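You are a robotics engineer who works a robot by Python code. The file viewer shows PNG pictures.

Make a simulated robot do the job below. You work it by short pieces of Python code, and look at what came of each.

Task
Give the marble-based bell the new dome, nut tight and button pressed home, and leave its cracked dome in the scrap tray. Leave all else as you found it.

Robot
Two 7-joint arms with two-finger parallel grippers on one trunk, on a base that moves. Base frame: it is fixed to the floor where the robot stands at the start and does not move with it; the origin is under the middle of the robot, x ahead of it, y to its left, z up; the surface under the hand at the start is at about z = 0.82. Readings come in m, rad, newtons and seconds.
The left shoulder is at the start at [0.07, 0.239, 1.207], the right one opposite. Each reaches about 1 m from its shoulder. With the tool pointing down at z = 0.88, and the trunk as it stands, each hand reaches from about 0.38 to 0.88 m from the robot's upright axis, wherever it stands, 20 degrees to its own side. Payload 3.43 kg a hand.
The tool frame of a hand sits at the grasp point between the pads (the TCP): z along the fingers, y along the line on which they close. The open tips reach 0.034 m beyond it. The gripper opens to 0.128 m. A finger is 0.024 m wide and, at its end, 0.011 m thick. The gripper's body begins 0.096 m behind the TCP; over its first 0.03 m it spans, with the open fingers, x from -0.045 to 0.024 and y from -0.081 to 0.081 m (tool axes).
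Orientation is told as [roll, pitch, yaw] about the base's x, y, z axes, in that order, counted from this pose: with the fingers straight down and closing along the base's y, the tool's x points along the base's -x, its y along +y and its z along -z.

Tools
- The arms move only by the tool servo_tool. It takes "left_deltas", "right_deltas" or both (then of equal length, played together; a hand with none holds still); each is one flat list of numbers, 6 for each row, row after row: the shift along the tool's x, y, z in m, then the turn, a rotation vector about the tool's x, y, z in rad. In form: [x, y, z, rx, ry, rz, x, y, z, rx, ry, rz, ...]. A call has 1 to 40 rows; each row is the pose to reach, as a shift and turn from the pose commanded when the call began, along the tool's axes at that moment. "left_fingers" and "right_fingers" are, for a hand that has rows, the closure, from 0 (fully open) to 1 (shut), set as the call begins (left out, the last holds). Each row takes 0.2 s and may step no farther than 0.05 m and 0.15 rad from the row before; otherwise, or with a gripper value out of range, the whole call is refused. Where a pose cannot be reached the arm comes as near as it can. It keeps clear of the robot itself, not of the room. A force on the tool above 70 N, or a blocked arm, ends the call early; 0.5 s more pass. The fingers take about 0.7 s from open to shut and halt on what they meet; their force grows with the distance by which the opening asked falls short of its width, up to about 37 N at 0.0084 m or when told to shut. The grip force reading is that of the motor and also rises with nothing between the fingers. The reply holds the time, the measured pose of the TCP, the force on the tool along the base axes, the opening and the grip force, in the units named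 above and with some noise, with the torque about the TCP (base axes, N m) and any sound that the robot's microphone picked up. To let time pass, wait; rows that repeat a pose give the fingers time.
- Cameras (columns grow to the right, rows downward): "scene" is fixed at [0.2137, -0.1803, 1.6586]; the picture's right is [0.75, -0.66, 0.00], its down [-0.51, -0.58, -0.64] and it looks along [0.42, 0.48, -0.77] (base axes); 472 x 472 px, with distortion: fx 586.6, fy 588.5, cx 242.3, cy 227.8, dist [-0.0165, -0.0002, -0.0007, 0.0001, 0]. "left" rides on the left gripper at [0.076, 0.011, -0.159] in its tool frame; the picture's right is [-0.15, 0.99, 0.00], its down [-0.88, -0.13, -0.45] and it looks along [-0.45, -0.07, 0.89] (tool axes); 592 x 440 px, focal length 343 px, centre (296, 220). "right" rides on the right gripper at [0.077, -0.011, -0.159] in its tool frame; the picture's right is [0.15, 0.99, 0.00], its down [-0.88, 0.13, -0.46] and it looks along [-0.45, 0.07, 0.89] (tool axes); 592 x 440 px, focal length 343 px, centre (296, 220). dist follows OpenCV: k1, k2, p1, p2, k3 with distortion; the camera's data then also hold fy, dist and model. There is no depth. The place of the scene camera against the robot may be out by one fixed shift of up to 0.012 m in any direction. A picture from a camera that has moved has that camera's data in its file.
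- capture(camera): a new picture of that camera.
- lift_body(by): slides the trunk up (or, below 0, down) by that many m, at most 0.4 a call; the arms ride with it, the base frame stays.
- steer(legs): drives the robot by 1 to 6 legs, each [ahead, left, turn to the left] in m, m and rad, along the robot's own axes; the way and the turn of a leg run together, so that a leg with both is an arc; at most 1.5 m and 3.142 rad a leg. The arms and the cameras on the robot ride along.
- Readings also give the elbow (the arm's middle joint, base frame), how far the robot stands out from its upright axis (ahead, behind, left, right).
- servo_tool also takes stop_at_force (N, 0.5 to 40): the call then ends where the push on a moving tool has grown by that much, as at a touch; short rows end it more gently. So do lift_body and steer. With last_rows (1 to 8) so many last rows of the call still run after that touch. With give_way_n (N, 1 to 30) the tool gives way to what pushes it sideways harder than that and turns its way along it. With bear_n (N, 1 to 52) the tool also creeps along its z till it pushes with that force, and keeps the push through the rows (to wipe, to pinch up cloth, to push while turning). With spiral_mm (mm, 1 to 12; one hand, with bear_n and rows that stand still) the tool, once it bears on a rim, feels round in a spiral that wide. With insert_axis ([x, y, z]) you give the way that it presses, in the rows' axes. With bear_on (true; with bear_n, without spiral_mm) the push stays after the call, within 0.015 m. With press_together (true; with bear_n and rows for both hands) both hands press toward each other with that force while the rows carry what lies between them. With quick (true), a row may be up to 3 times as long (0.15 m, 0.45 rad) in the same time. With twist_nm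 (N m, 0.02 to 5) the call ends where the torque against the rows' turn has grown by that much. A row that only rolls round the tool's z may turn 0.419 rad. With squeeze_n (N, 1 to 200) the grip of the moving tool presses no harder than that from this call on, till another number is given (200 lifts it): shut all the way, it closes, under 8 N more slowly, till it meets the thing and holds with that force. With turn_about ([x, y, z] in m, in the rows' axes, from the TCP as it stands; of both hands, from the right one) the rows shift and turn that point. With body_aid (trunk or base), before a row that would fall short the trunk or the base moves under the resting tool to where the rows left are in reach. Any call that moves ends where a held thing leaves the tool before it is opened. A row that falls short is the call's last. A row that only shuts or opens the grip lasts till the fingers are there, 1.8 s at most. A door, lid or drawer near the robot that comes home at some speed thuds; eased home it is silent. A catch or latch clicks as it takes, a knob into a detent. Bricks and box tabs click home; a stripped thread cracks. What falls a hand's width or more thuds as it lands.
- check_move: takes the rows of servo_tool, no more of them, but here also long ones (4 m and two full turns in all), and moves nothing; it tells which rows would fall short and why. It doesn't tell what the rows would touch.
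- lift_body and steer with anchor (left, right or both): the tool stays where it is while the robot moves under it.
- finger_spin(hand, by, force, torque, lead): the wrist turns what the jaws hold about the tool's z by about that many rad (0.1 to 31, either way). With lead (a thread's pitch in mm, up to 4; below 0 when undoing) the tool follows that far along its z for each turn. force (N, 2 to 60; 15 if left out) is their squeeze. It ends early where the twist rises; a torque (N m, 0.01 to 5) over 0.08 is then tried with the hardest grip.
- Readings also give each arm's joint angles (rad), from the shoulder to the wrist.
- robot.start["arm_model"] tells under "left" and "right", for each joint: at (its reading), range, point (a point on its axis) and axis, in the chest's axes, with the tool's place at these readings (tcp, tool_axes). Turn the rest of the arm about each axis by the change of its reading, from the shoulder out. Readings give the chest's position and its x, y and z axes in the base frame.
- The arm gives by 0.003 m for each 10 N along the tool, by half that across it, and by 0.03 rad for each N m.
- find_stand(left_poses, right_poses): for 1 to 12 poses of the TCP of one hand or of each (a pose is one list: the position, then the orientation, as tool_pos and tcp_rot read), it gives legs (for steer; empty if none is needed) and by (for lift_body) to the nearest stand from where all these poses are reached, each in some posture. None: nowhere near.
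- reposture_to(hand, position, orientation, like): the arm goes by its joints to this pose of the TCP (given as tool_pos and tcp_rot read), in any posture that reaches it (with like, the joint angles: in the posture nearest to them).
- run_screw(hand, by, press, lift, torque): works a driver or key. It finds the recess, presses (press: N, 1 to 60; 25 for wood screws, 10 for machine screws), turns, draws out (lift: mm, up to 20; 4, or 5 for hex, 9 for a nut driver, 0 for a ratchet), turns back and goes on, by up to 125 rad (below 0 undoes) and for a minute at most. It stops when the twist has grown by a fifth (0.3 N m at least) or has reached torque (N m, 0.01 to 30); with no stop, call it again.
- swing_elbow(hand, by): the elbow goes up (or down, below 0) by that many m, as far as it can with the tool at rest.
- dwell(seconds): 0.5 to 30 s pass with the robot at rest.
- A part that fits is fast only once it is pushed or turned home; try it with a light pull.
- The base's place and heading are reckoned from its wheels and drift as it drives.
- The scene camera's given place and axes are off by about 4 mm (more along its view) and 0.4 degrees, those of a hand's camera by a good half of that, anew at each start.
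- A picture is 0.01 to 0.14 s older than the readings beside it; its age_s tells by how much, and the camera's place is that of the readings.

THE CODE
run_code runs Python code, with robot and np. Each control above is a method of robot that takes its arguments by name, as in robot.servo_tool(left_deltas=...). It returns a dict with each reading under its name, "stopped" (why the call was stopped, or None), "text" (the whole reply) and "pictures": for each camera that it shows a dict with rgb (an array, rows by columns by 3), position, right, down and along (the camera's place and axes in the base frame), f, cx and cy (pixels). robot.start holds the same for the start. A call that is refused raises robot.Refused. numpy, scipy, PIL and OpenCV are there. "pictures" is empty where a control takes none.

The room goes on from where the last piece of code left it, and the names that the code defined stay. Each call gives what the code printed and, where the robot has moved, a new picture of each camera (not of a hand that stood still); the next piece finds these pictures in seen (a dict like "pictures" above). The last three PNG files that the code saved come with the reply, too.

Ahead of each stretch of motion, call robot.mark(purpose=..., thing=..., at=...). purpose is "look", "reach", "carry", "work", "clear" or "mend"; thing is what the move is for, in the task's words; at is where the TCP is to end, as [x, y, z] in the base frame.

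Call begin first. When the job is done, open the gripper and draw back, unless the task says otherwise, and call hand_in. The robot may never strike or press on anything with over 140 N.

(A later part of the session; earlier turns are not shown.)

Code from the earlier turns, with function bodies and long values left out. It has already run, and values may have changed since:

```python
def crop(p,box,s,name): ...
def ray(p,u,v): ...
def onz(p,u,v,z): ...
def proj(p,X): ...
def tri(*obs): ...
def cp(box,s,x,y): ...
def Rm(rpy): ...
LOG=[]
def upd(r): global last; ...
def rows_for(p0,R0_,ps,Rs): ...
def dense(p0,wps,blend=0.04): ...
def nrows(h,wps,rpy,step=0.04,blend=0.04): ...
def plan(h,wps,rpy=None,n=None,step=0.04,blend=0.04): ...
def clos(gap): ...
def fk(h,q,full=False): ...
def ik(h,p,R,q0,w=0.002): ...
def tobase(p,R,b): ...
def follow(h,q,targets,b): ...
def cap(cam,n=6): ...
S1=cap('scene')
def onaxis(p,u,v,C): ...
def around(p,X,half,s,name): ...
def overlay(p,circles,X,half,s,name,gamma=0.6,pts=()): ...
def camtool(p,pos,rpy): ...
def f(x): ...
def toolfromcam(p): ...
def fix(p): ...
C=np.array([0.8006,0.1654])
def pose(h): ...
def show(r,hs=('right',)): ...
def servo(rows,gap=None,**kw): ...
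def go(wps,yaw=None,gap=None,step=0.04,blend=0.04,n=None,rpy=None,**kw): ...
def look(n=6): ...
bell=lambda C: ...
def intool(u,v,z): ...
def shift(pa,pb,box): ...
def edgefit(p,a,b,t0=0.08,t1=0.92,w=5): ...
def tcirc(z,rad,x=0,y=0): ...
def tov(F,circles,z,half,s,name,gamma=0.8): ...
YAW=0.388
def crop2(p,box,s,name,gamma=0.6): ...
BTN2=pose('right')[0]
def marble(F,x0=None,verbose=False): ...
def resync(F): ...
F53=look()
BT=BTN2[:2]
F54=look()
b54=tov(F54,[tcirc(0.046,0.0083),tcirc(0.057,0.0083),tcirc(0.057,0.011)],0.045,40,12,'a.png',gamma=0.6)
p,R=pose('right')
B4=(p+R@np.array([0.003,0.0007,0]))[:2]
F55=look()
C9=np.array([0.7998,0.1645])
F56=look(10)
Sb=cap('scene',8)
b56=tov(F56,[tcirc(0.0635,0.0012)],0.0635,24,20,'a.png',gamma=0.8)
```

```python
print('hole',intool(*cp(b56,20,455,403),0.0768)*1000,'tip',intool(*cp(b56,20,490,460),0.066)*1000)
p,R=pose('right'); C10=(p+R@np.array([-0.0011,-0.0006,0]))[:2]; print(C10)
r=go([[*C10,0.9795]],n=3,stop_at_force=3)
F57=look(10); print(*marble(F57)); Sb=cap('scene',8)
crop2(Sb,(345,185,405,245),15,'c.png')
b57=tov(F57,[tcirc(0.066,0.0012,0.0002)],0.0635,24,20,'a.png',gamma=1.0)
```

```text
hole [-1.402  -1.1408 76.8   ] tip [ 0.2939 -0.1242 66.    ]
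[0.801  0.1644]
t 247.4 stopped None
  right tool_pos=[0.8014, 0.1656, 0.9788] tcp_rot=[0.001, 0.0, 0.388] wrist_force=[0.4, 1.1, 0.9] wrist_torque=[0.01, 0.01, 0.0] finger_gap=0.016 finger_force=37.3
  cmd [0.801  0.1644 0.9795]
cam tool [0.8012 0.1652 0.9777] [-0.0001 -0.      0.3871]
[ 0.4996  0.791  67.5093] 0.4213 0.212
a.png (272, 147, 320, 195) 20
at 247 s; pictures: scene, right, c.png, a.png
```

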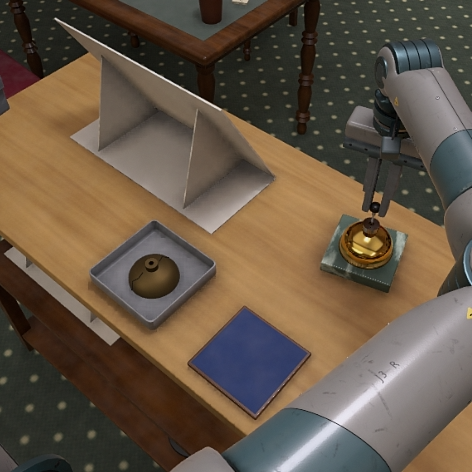

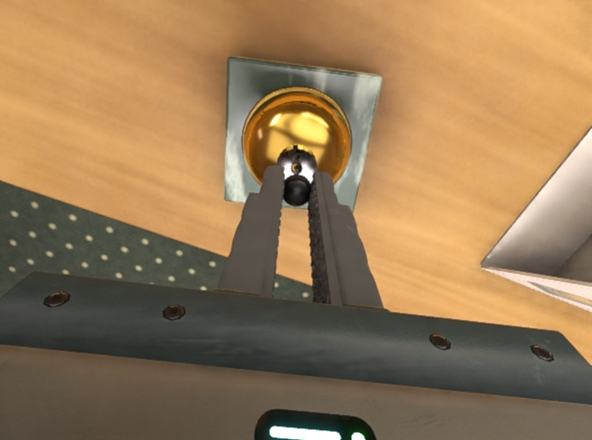

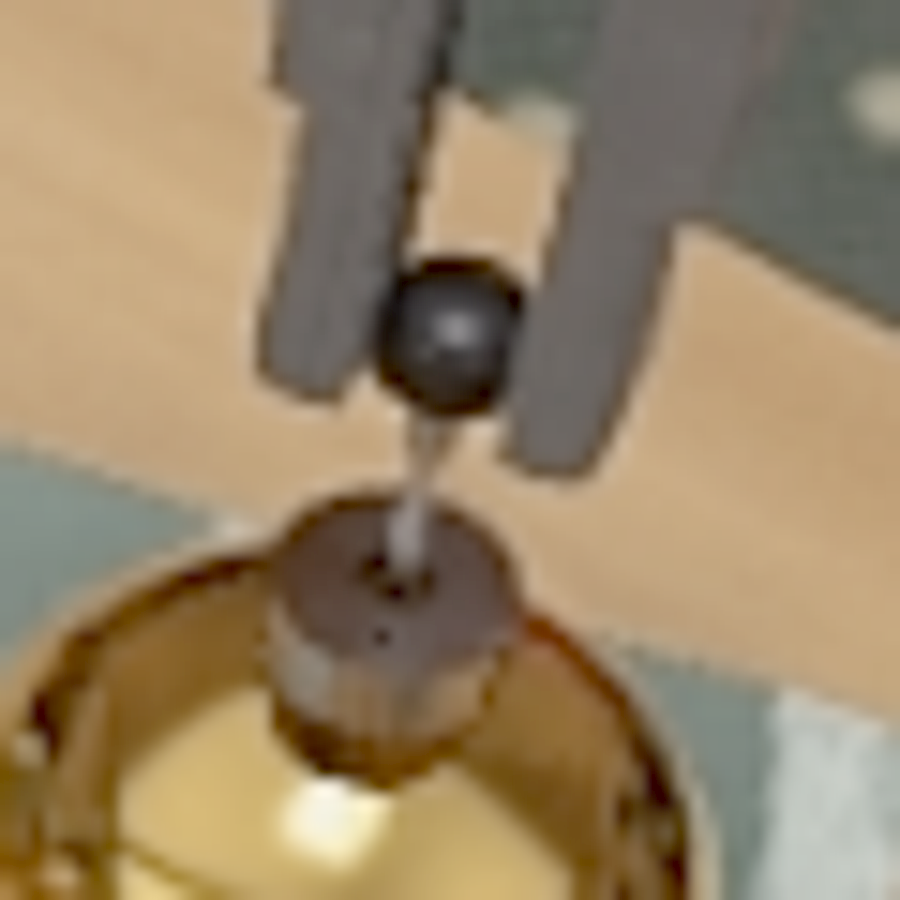

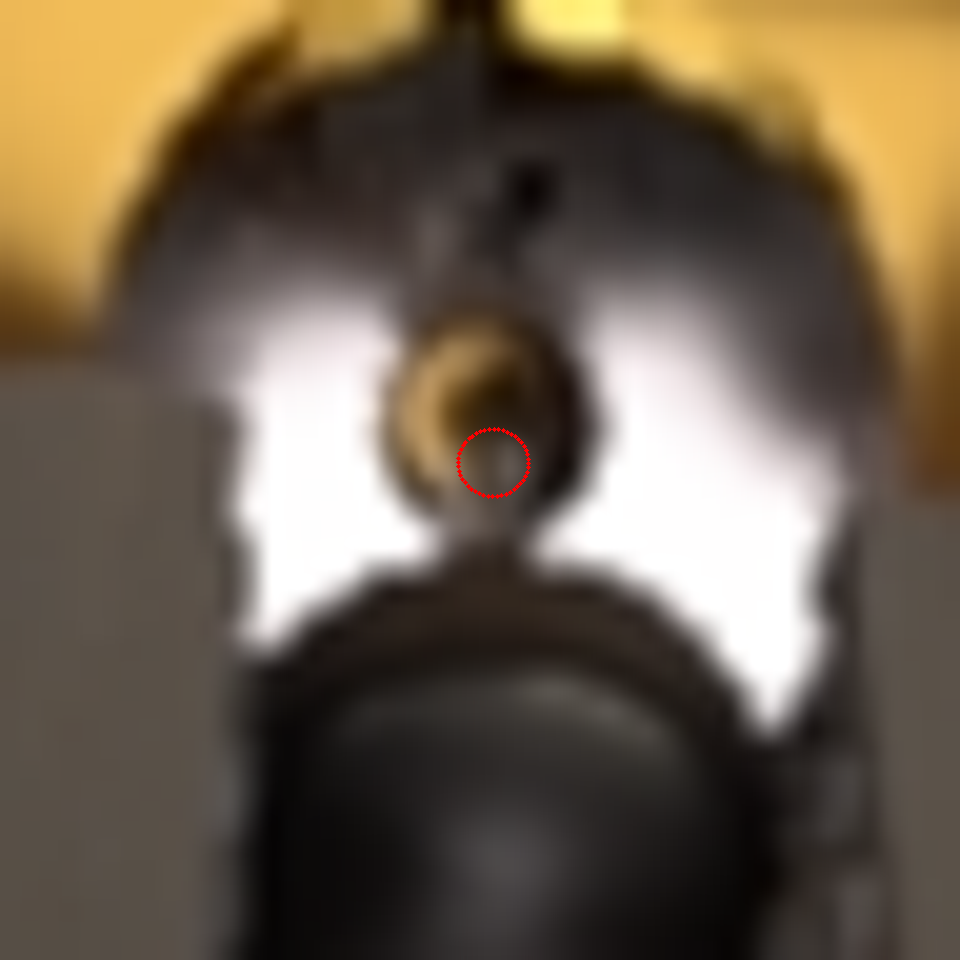

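```python
robot.mark(purpose="work",thing="the bell's button",at=[0.801,0.165,0.952])
p,R=pose('right'); C11=(p+R@np.array([0.0001,0,0]))[:2]
r=go([[*C11,0.952]],step=0.005,stop_at_force=3)
F58=look(8); print(*marble(F58)); Sb=cap('scene',8)
print('head in fingers',shift(F57,F58,(286,180,308,207)))
crop2(Sb,(345,185,405,245),15,'c.png')
b=tov(F58,[],0.045,30,16,'a.png',gamma=0.7)
```

```text
t 249.8 stopped stopped in row 9 (right hand): the force on the tool changed by as much as was asked; the commanded pose now lies on the row's line, as far along as the tool got
  right tool_pos=[0.8009, 0.1649, 0.9536] tcp_rot=[0.004, 0.001, 0.388] wrist_force=[0.1, 2.8, 1.1] wrist_torque=[0.09, 0.02, 0.01] finger_gap=0.016 finger_force=36.7
   stopped in row 9 (right hand) the force on the tool changed by as much as was asked; the commanded pose now lies on the row's line, as far along as the tool got
  (cmd z resynced)
  cmd [0.801  0.1643 0.9536]
cam tool [0.8018 0.1647 0.953 ] [ 0.0033 -0.0014  0.3911]
[ 0.7254  1.3028 42.6227] 0.4236 0.193
head in fingers [-0.0926  3.3338  0.7702]
a.png (266, 150, 326, 210) 16
at 250 s; pictures: scene, right, c.png, a.png
```

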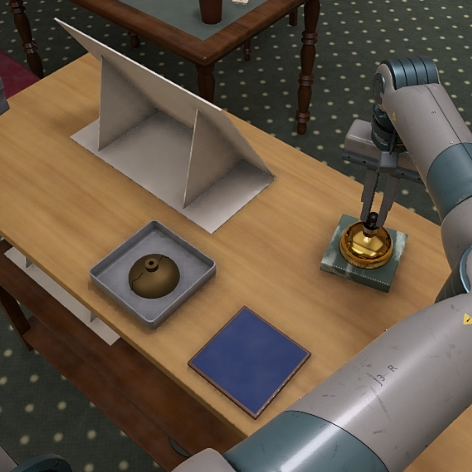

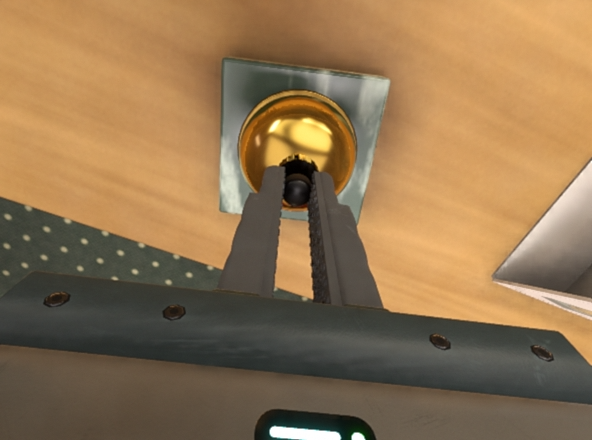

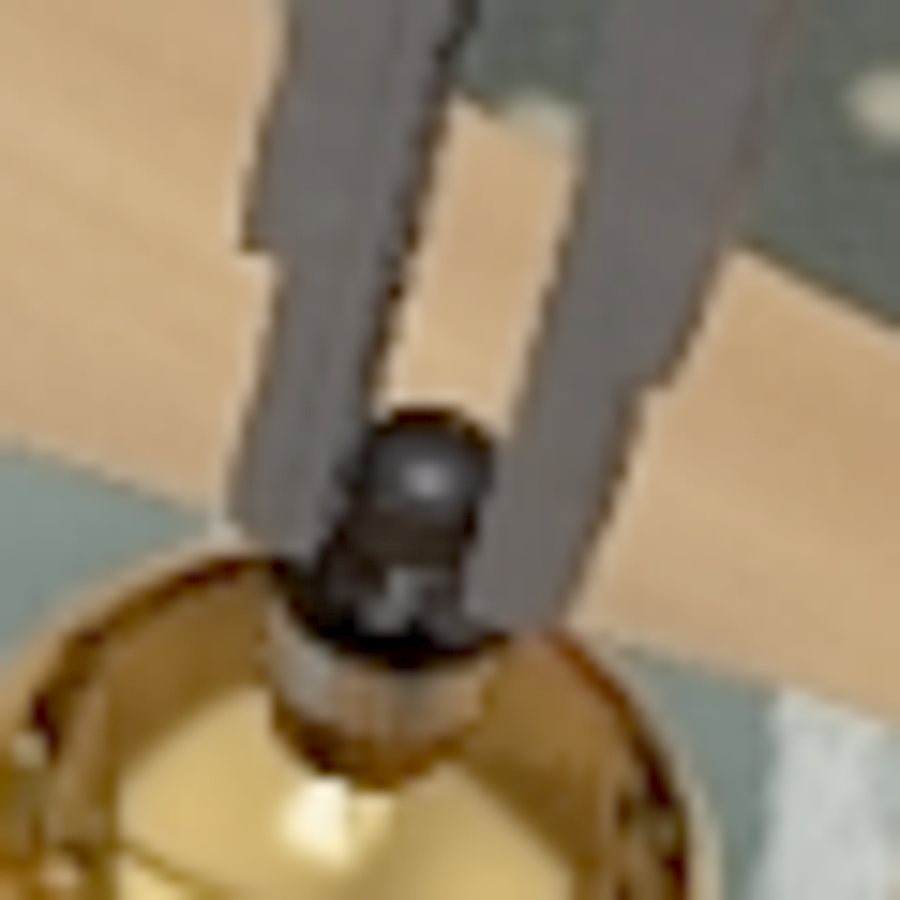

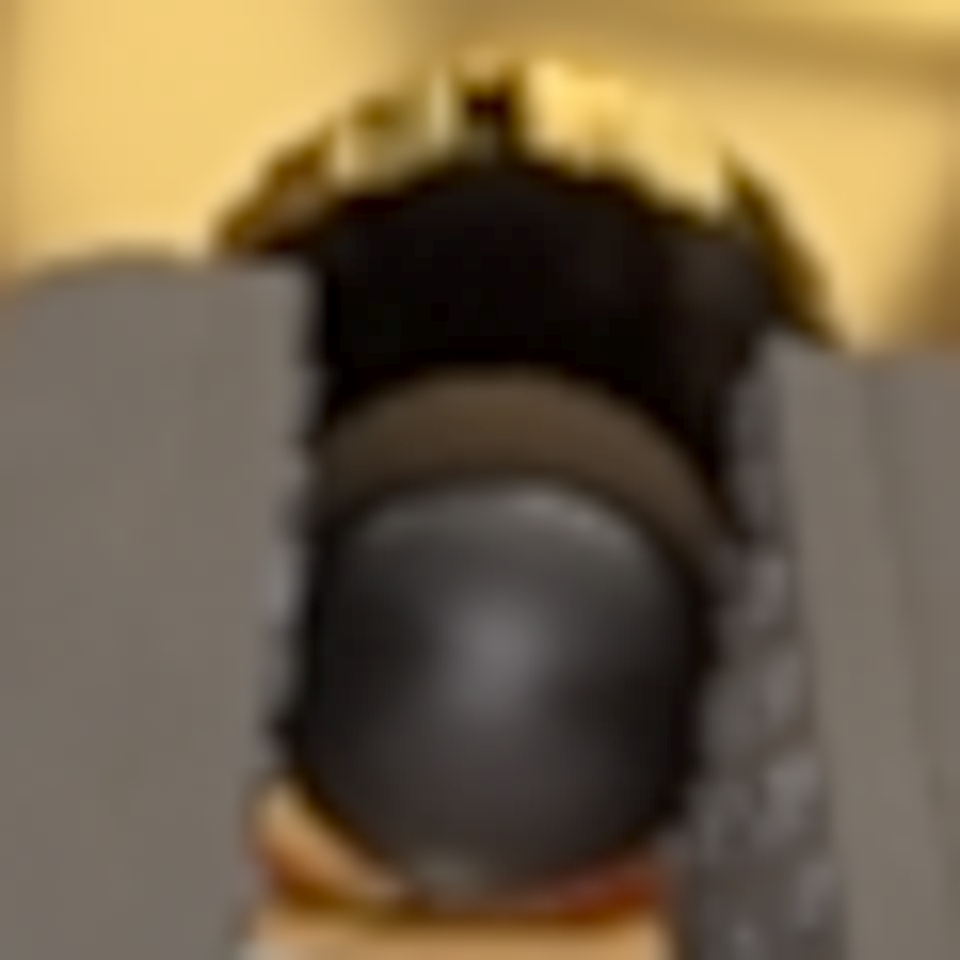

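```python
r=servo([0,0.0003,0,0,0,0]*4,bear_n=16)
print(r['text'][-300:])
F59=look(8); print(*marble(F59)); Sb=cap('scene',8)
crop2(Sb,(345,185,405,245),15,'c.png'); crop2(S1,(345,185,405,245),15,'b.png')
b=tov(F59,[],0.045,30,16,'a.png',gamma=0.7)
```

```text
t 250.9 stopped None
  right tool_pos=[0.8011, 0.1654, 0.9536] tcp_rot=[0.004, -0.004, 0.389] wrist_force=[-1.7, 1.9, 14.8] wrist_torque=[0.06, 0.05, 0.0] finger_gap=0.016 finger_force=37.5
   left_mean force [0.08, -0.08, -0.07]
   right_mean force [-0.97, 2.34, 13.72]
   heard snap
  (cmd z resynced)
  cmd [0.8008 0.1646 0.9536]
l's z of: [5.585, -0.349]
trunk travel left (down, up): [-0.689, 0.251]
robot x, y, heading: [0.0317, 0.1294, 0.296]
stands out: [0.802, 0.299, 0.67, 0.469]
chest position: [0.0318, 0.1344, 1.2099]
chest axes: [[0.9565, 0.2916, -0.0025], [-0.2916, 0.9565, -0.0017], [0.0019, 0.0024, 1.0]]
heard: snap
cam tool [0.8014 0.1659 0.9526] [ 0.004  -0.0046  0.3903]
[ 0.7415  0.6195 41.4788] 0.4215 0.175
a.png (266, 150, 326, 210) 16
at 251 s; pictures: scene, c.png, b.png, a.png
```

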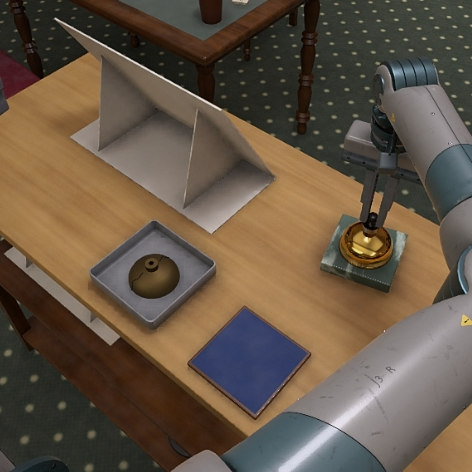

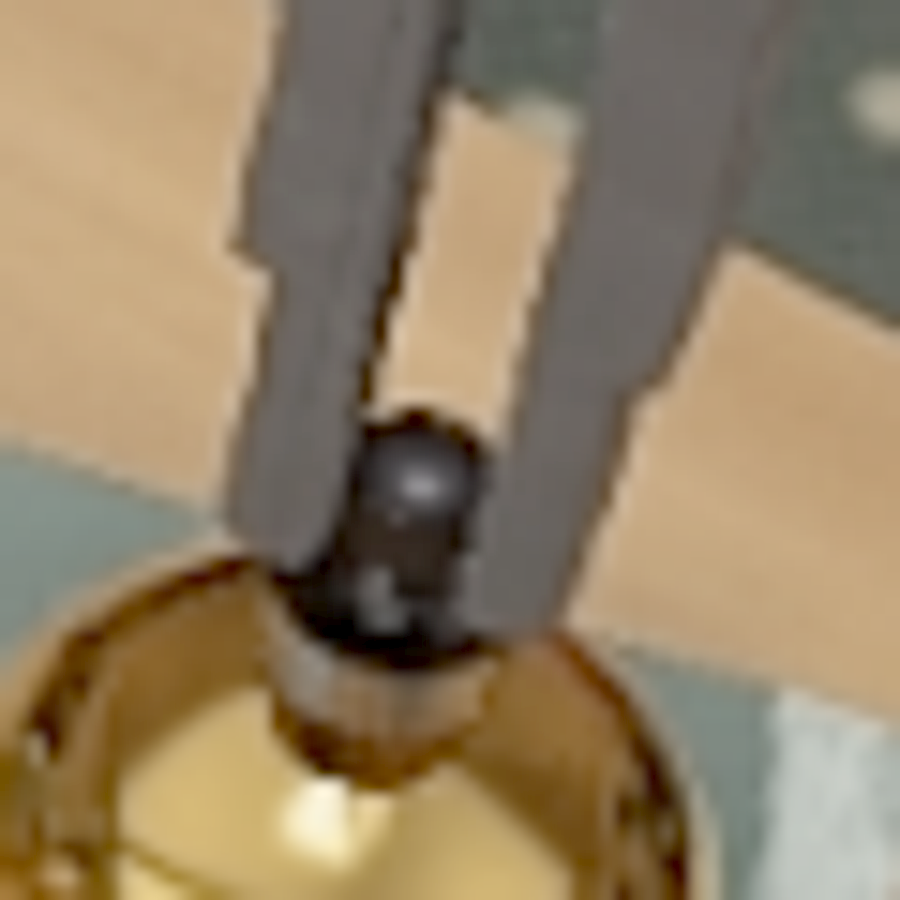

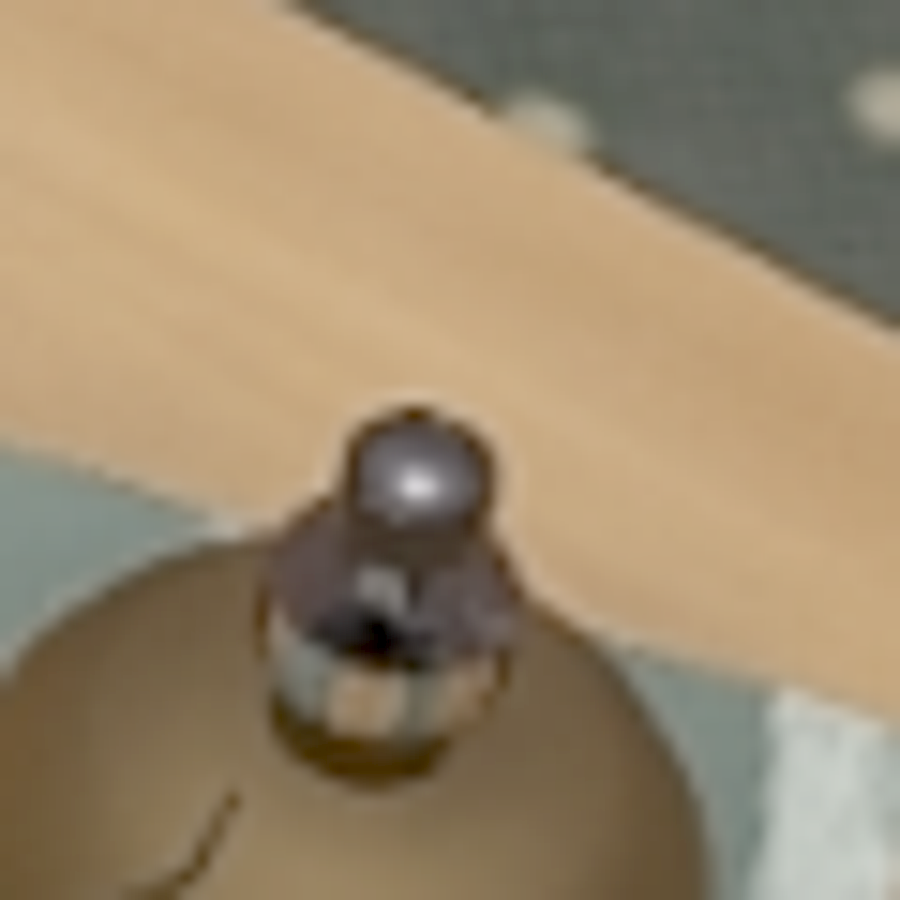

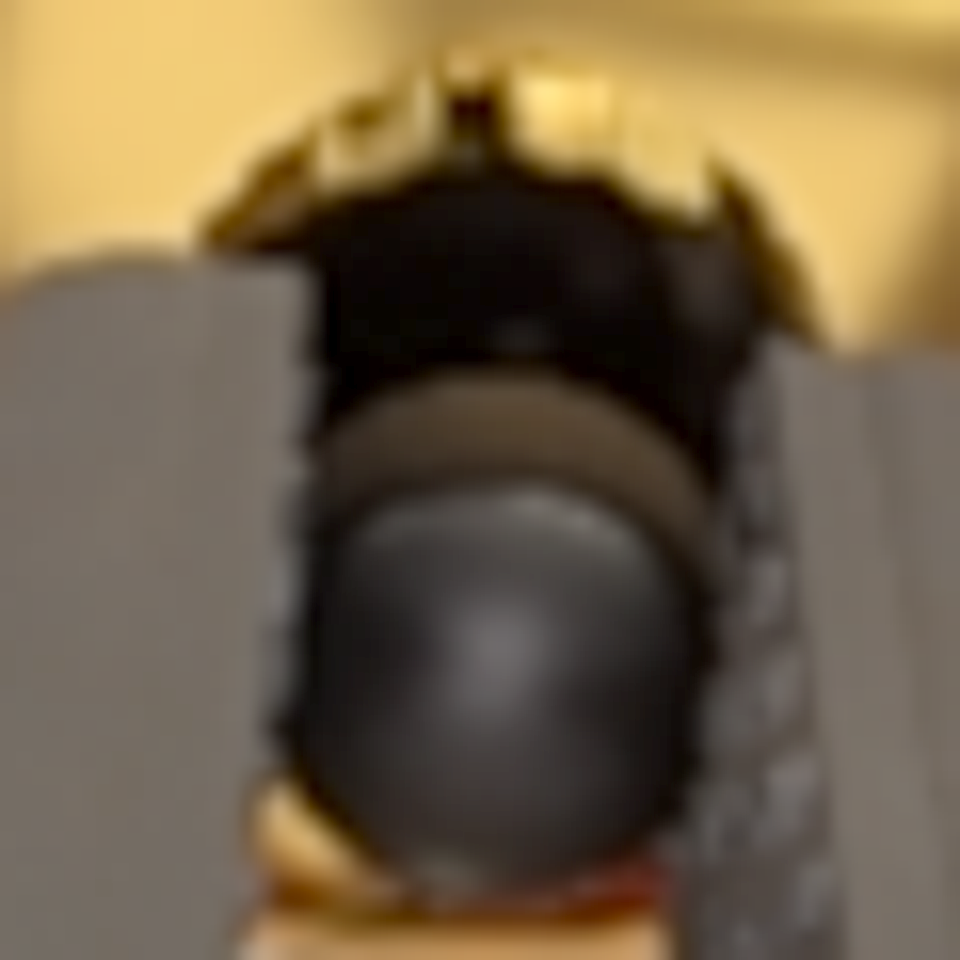

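```python
dz=0.0005
for i in range(4):
    r=servo([0,0,-dz,0,0,0]*3)
    fz=r.get('right_mean force',r['right_wrist_force'])[2]
    if fz<-1.5 or 'heard' in r: break
    dz=max(0.0004,(fz+2.0)*0.00027)
F60=look(6); print(*marble(F60))
```

```text
t 251.6 stopped None
  right tool_pos=[0.801, 0.1653, 0.9535] tcp_rot=[0.005, -0.005, 0.39] wrist_force=[-1.5, 3.1, 15.8] wrist_torque=[0.18, 0.03, -0.02] finger_gap=0.016 finger_force=37.1
   left_mean force [0.15, -0.09, -0.14]
   right_mean force [-1.55, 3.09, 15.21]
  cmd [0.8008 0.1646 0.9541]
t 252.3 stopped None
  right tool_pos=[0.801, 0.1653, 0.9536] tcp_rot=[0.005, -0.006, 0.389] wrist_force=[1.9, 4.3, 5.6] wrist_torque=[0.23, 0.0, -0.02] finger_gap=0.016 finger_force=36.7
   left_mean force [-0.15, -0.25, -0.02]
   right_mean force [-0.12, 3.59, 6.84]
  cmd [0.8008 0.1646 0.9587]
t 253.0 stopped None
  right tool_pos=[0.8011, 0.1653, 0.9536] tcp_rot=[0.006, -0.003, 0.389] wrist_force=[0.5, 4.2, 1.3] wrist_torque=[0.24, 0.0, -0.03] finger_gap=0.016 finger_force=37.4
   left_mean force [0.07, 0.24, 0.2]
   right_mean force [0.47, 5.05, 2.1]
  cmd [0.8008 0.1646 0.9611]
t 253.7 stopped None
  right tool_pos=[0.8011, 0.1653, 0.9536] tcp_rot=[0.006, -0.003, 0.389] wrist_force=[-0.5, 5.2, -0.7] wrist_torque=[0.23, -0.03, -0.05] finger_gap=0.016 finger_force=37.2
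   left_mean force [0.11, -0.16, 0.33]
   right_mean force [0.21, 5.06, 0.82]
  cmd [0.8008 0.1646 0.9622]
cam tool [0.8022 0.1649 0.9524] [ 0.008  -0.0044  0.3892]
[ 0.5624  0.6114 41.6092] 0.4182 0.154
at 254 s; pictures: scene
```

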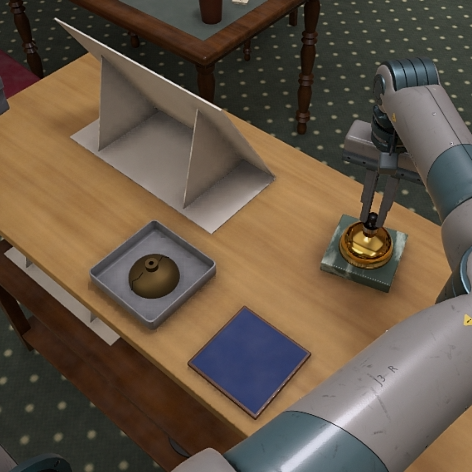

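```python
p,R=pose('right'); d=R.T@np.array([0,0.0008,0.0012])
r=servo((list(d)+[0,0,0])*4)
F61=look(6); print(*marble(F61))
```

```text
t 254.6 stopped None
  right tool_pos=[0.8011, 0.1654, 0.9536] tcp_rot=[0.007, -0.001, 0.388] wrist_force=[-0.1, 3.0, -1.9] wrist_torque=[0.12, 0.03, -0.03] finger_gap=0.016 finger_force=37.3
   left_mean force [0.03, 0.16, -0.71]
   right_mean force [-0.16, 3.61, -1.69]
  cmd [0.8008 0.1654 0.9634]
cam tool [0.802  0.1651 0.953 ] [ 0.0056 -0.0013  0.3886]
[ 0.7878  0.6141 41.546 ] 0.4208 0.173
at 255 s; pictures: scene
```

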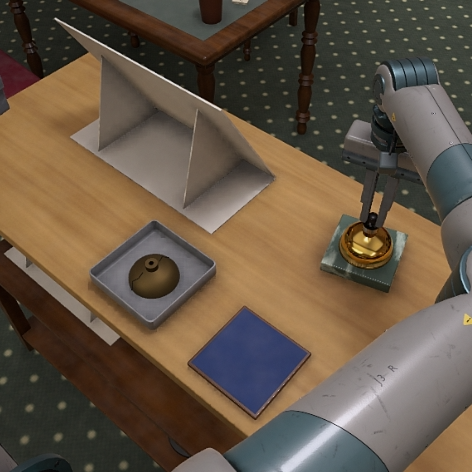

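```python
robot.mark(purpose="clear",thing="the marble-based bell",at=[0.70,0.15,1.09])
r=servo([0,0,0.0005,0,0,0],gap=0.05)
F62=look(3); resync(F62); p,R=pose('right')
r=go([[*p[:2],1.02],[0.70,0.15,1.09]],gap=0.128,blend=0.04)
F63=look(); Sb=cap('scene',8)
print('bell',shift(S1,Sb,(318,255,345,280)),shift(S1,Sb,(375,272,398,296)),'button',shift(S1,Sb,(366,210,381,221)))
print('pad',shift(S1,Sb,(182,352,205,378)),'tray',shift(S1,Sb,(84,258,110,290)),'stand',shift(S1,Sb,(62,120,100,155)))
crop(Sb,(310,190,420,300),8,'c.png')
around(F63,[*C,0.88],70,7,'a.png')
print([ (x.get('t'),x['heard']) for x in LOG if 'heard' in x])
```

```text
t 255.4 stopped None
  right tool_pos=[0.8023, 0.1651, 0.954] tcp_rot=[0.007, 0.001, 0.388] wrist_force=[-1.1, 0.0, 0.5] wrist_torque=[0.0, -0.04, 0.0] finger_gap=0.0499 finger_force=0.1
  cmd [0.8008 0.1654 0.9629]
cam tool [0.8042 0.1647 0.9538] [ 0.0052 -0.0006  0.3873]
resync [0.803  0.1641 0.9545] [0.0061 0.0002 0.3877]
t 257.4 stopped None
  right tool_pos=[0.7001, 0.1517, 1.0868] tcp_rot=[0.0, -0.001, 0.387] wrist_force=[-0.3, -0.6, 0.0] wrist_torque=[0.01, 0.0, -0.04] finger_gap=0.1282 finger_force=0.0
  cmd [0.7  0.15 1.09]
cam tool [0.701  0.151  1.0875] [-0.0007 -0.0013  0.3872]
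bell [ 0.1151 -0.0254  0.9954] [0.0475 0.0278 0.9957] button [0.1703 0.0293 0.9889]
pad [-0.0966 -0.1054  0.9888] tray [-0.0063 -0.0077  0.9977] stand [-0.0149  0.0055  0.998 ]
a.png (193, 136, 333, 276) 7
[(10.4, 'pop'), (250.9, 'snap')]
at 257 s; pictures: scene, right, c.png, a.png
```

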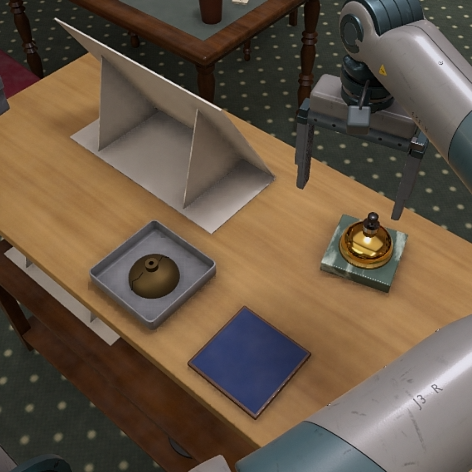

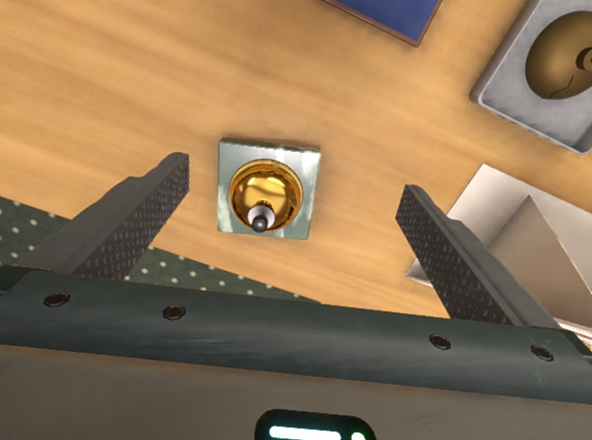

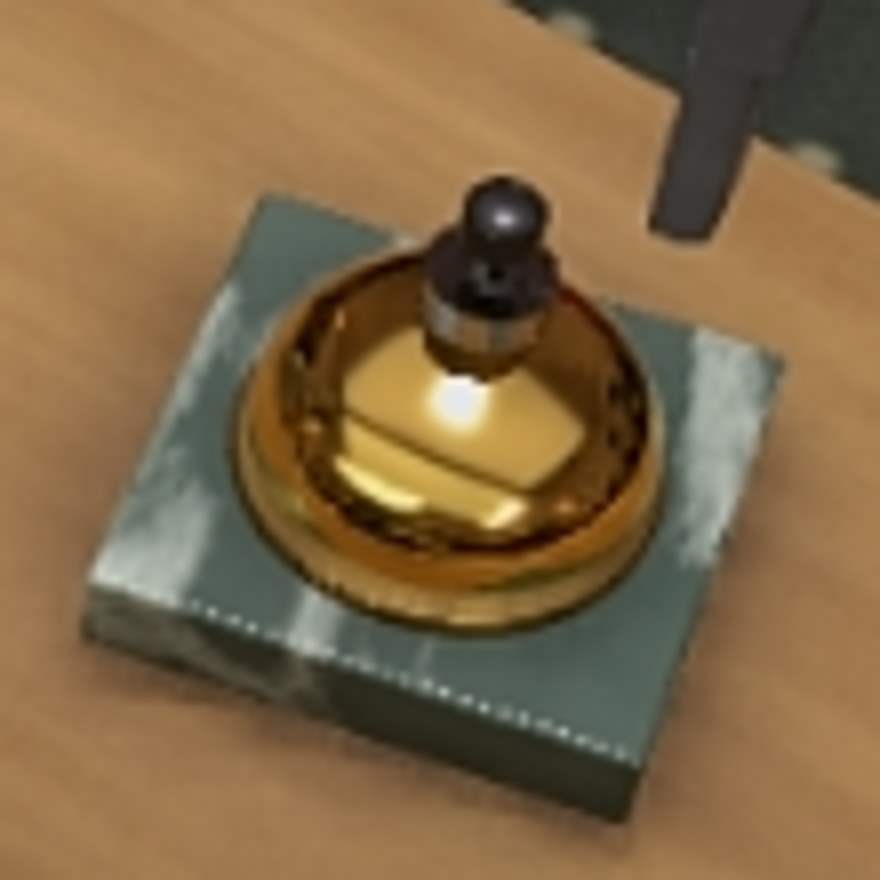

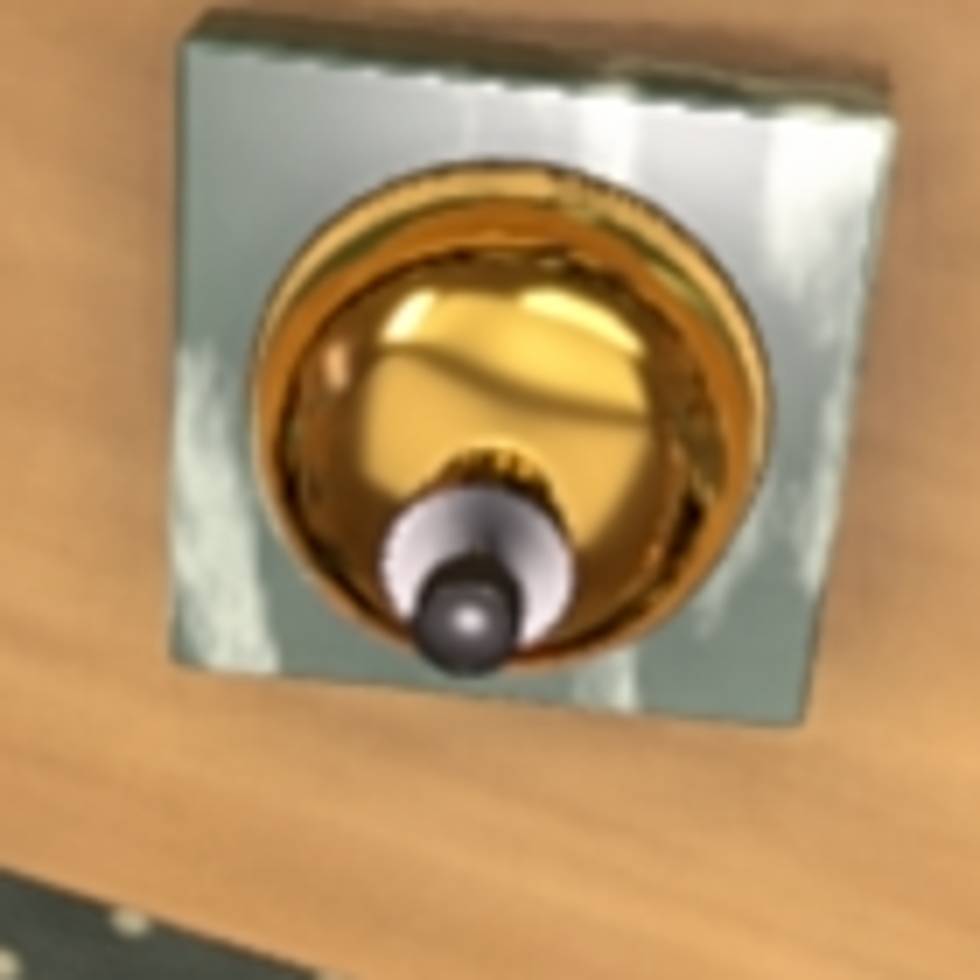

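Request:
hand_in()

```text
Handed in.
```

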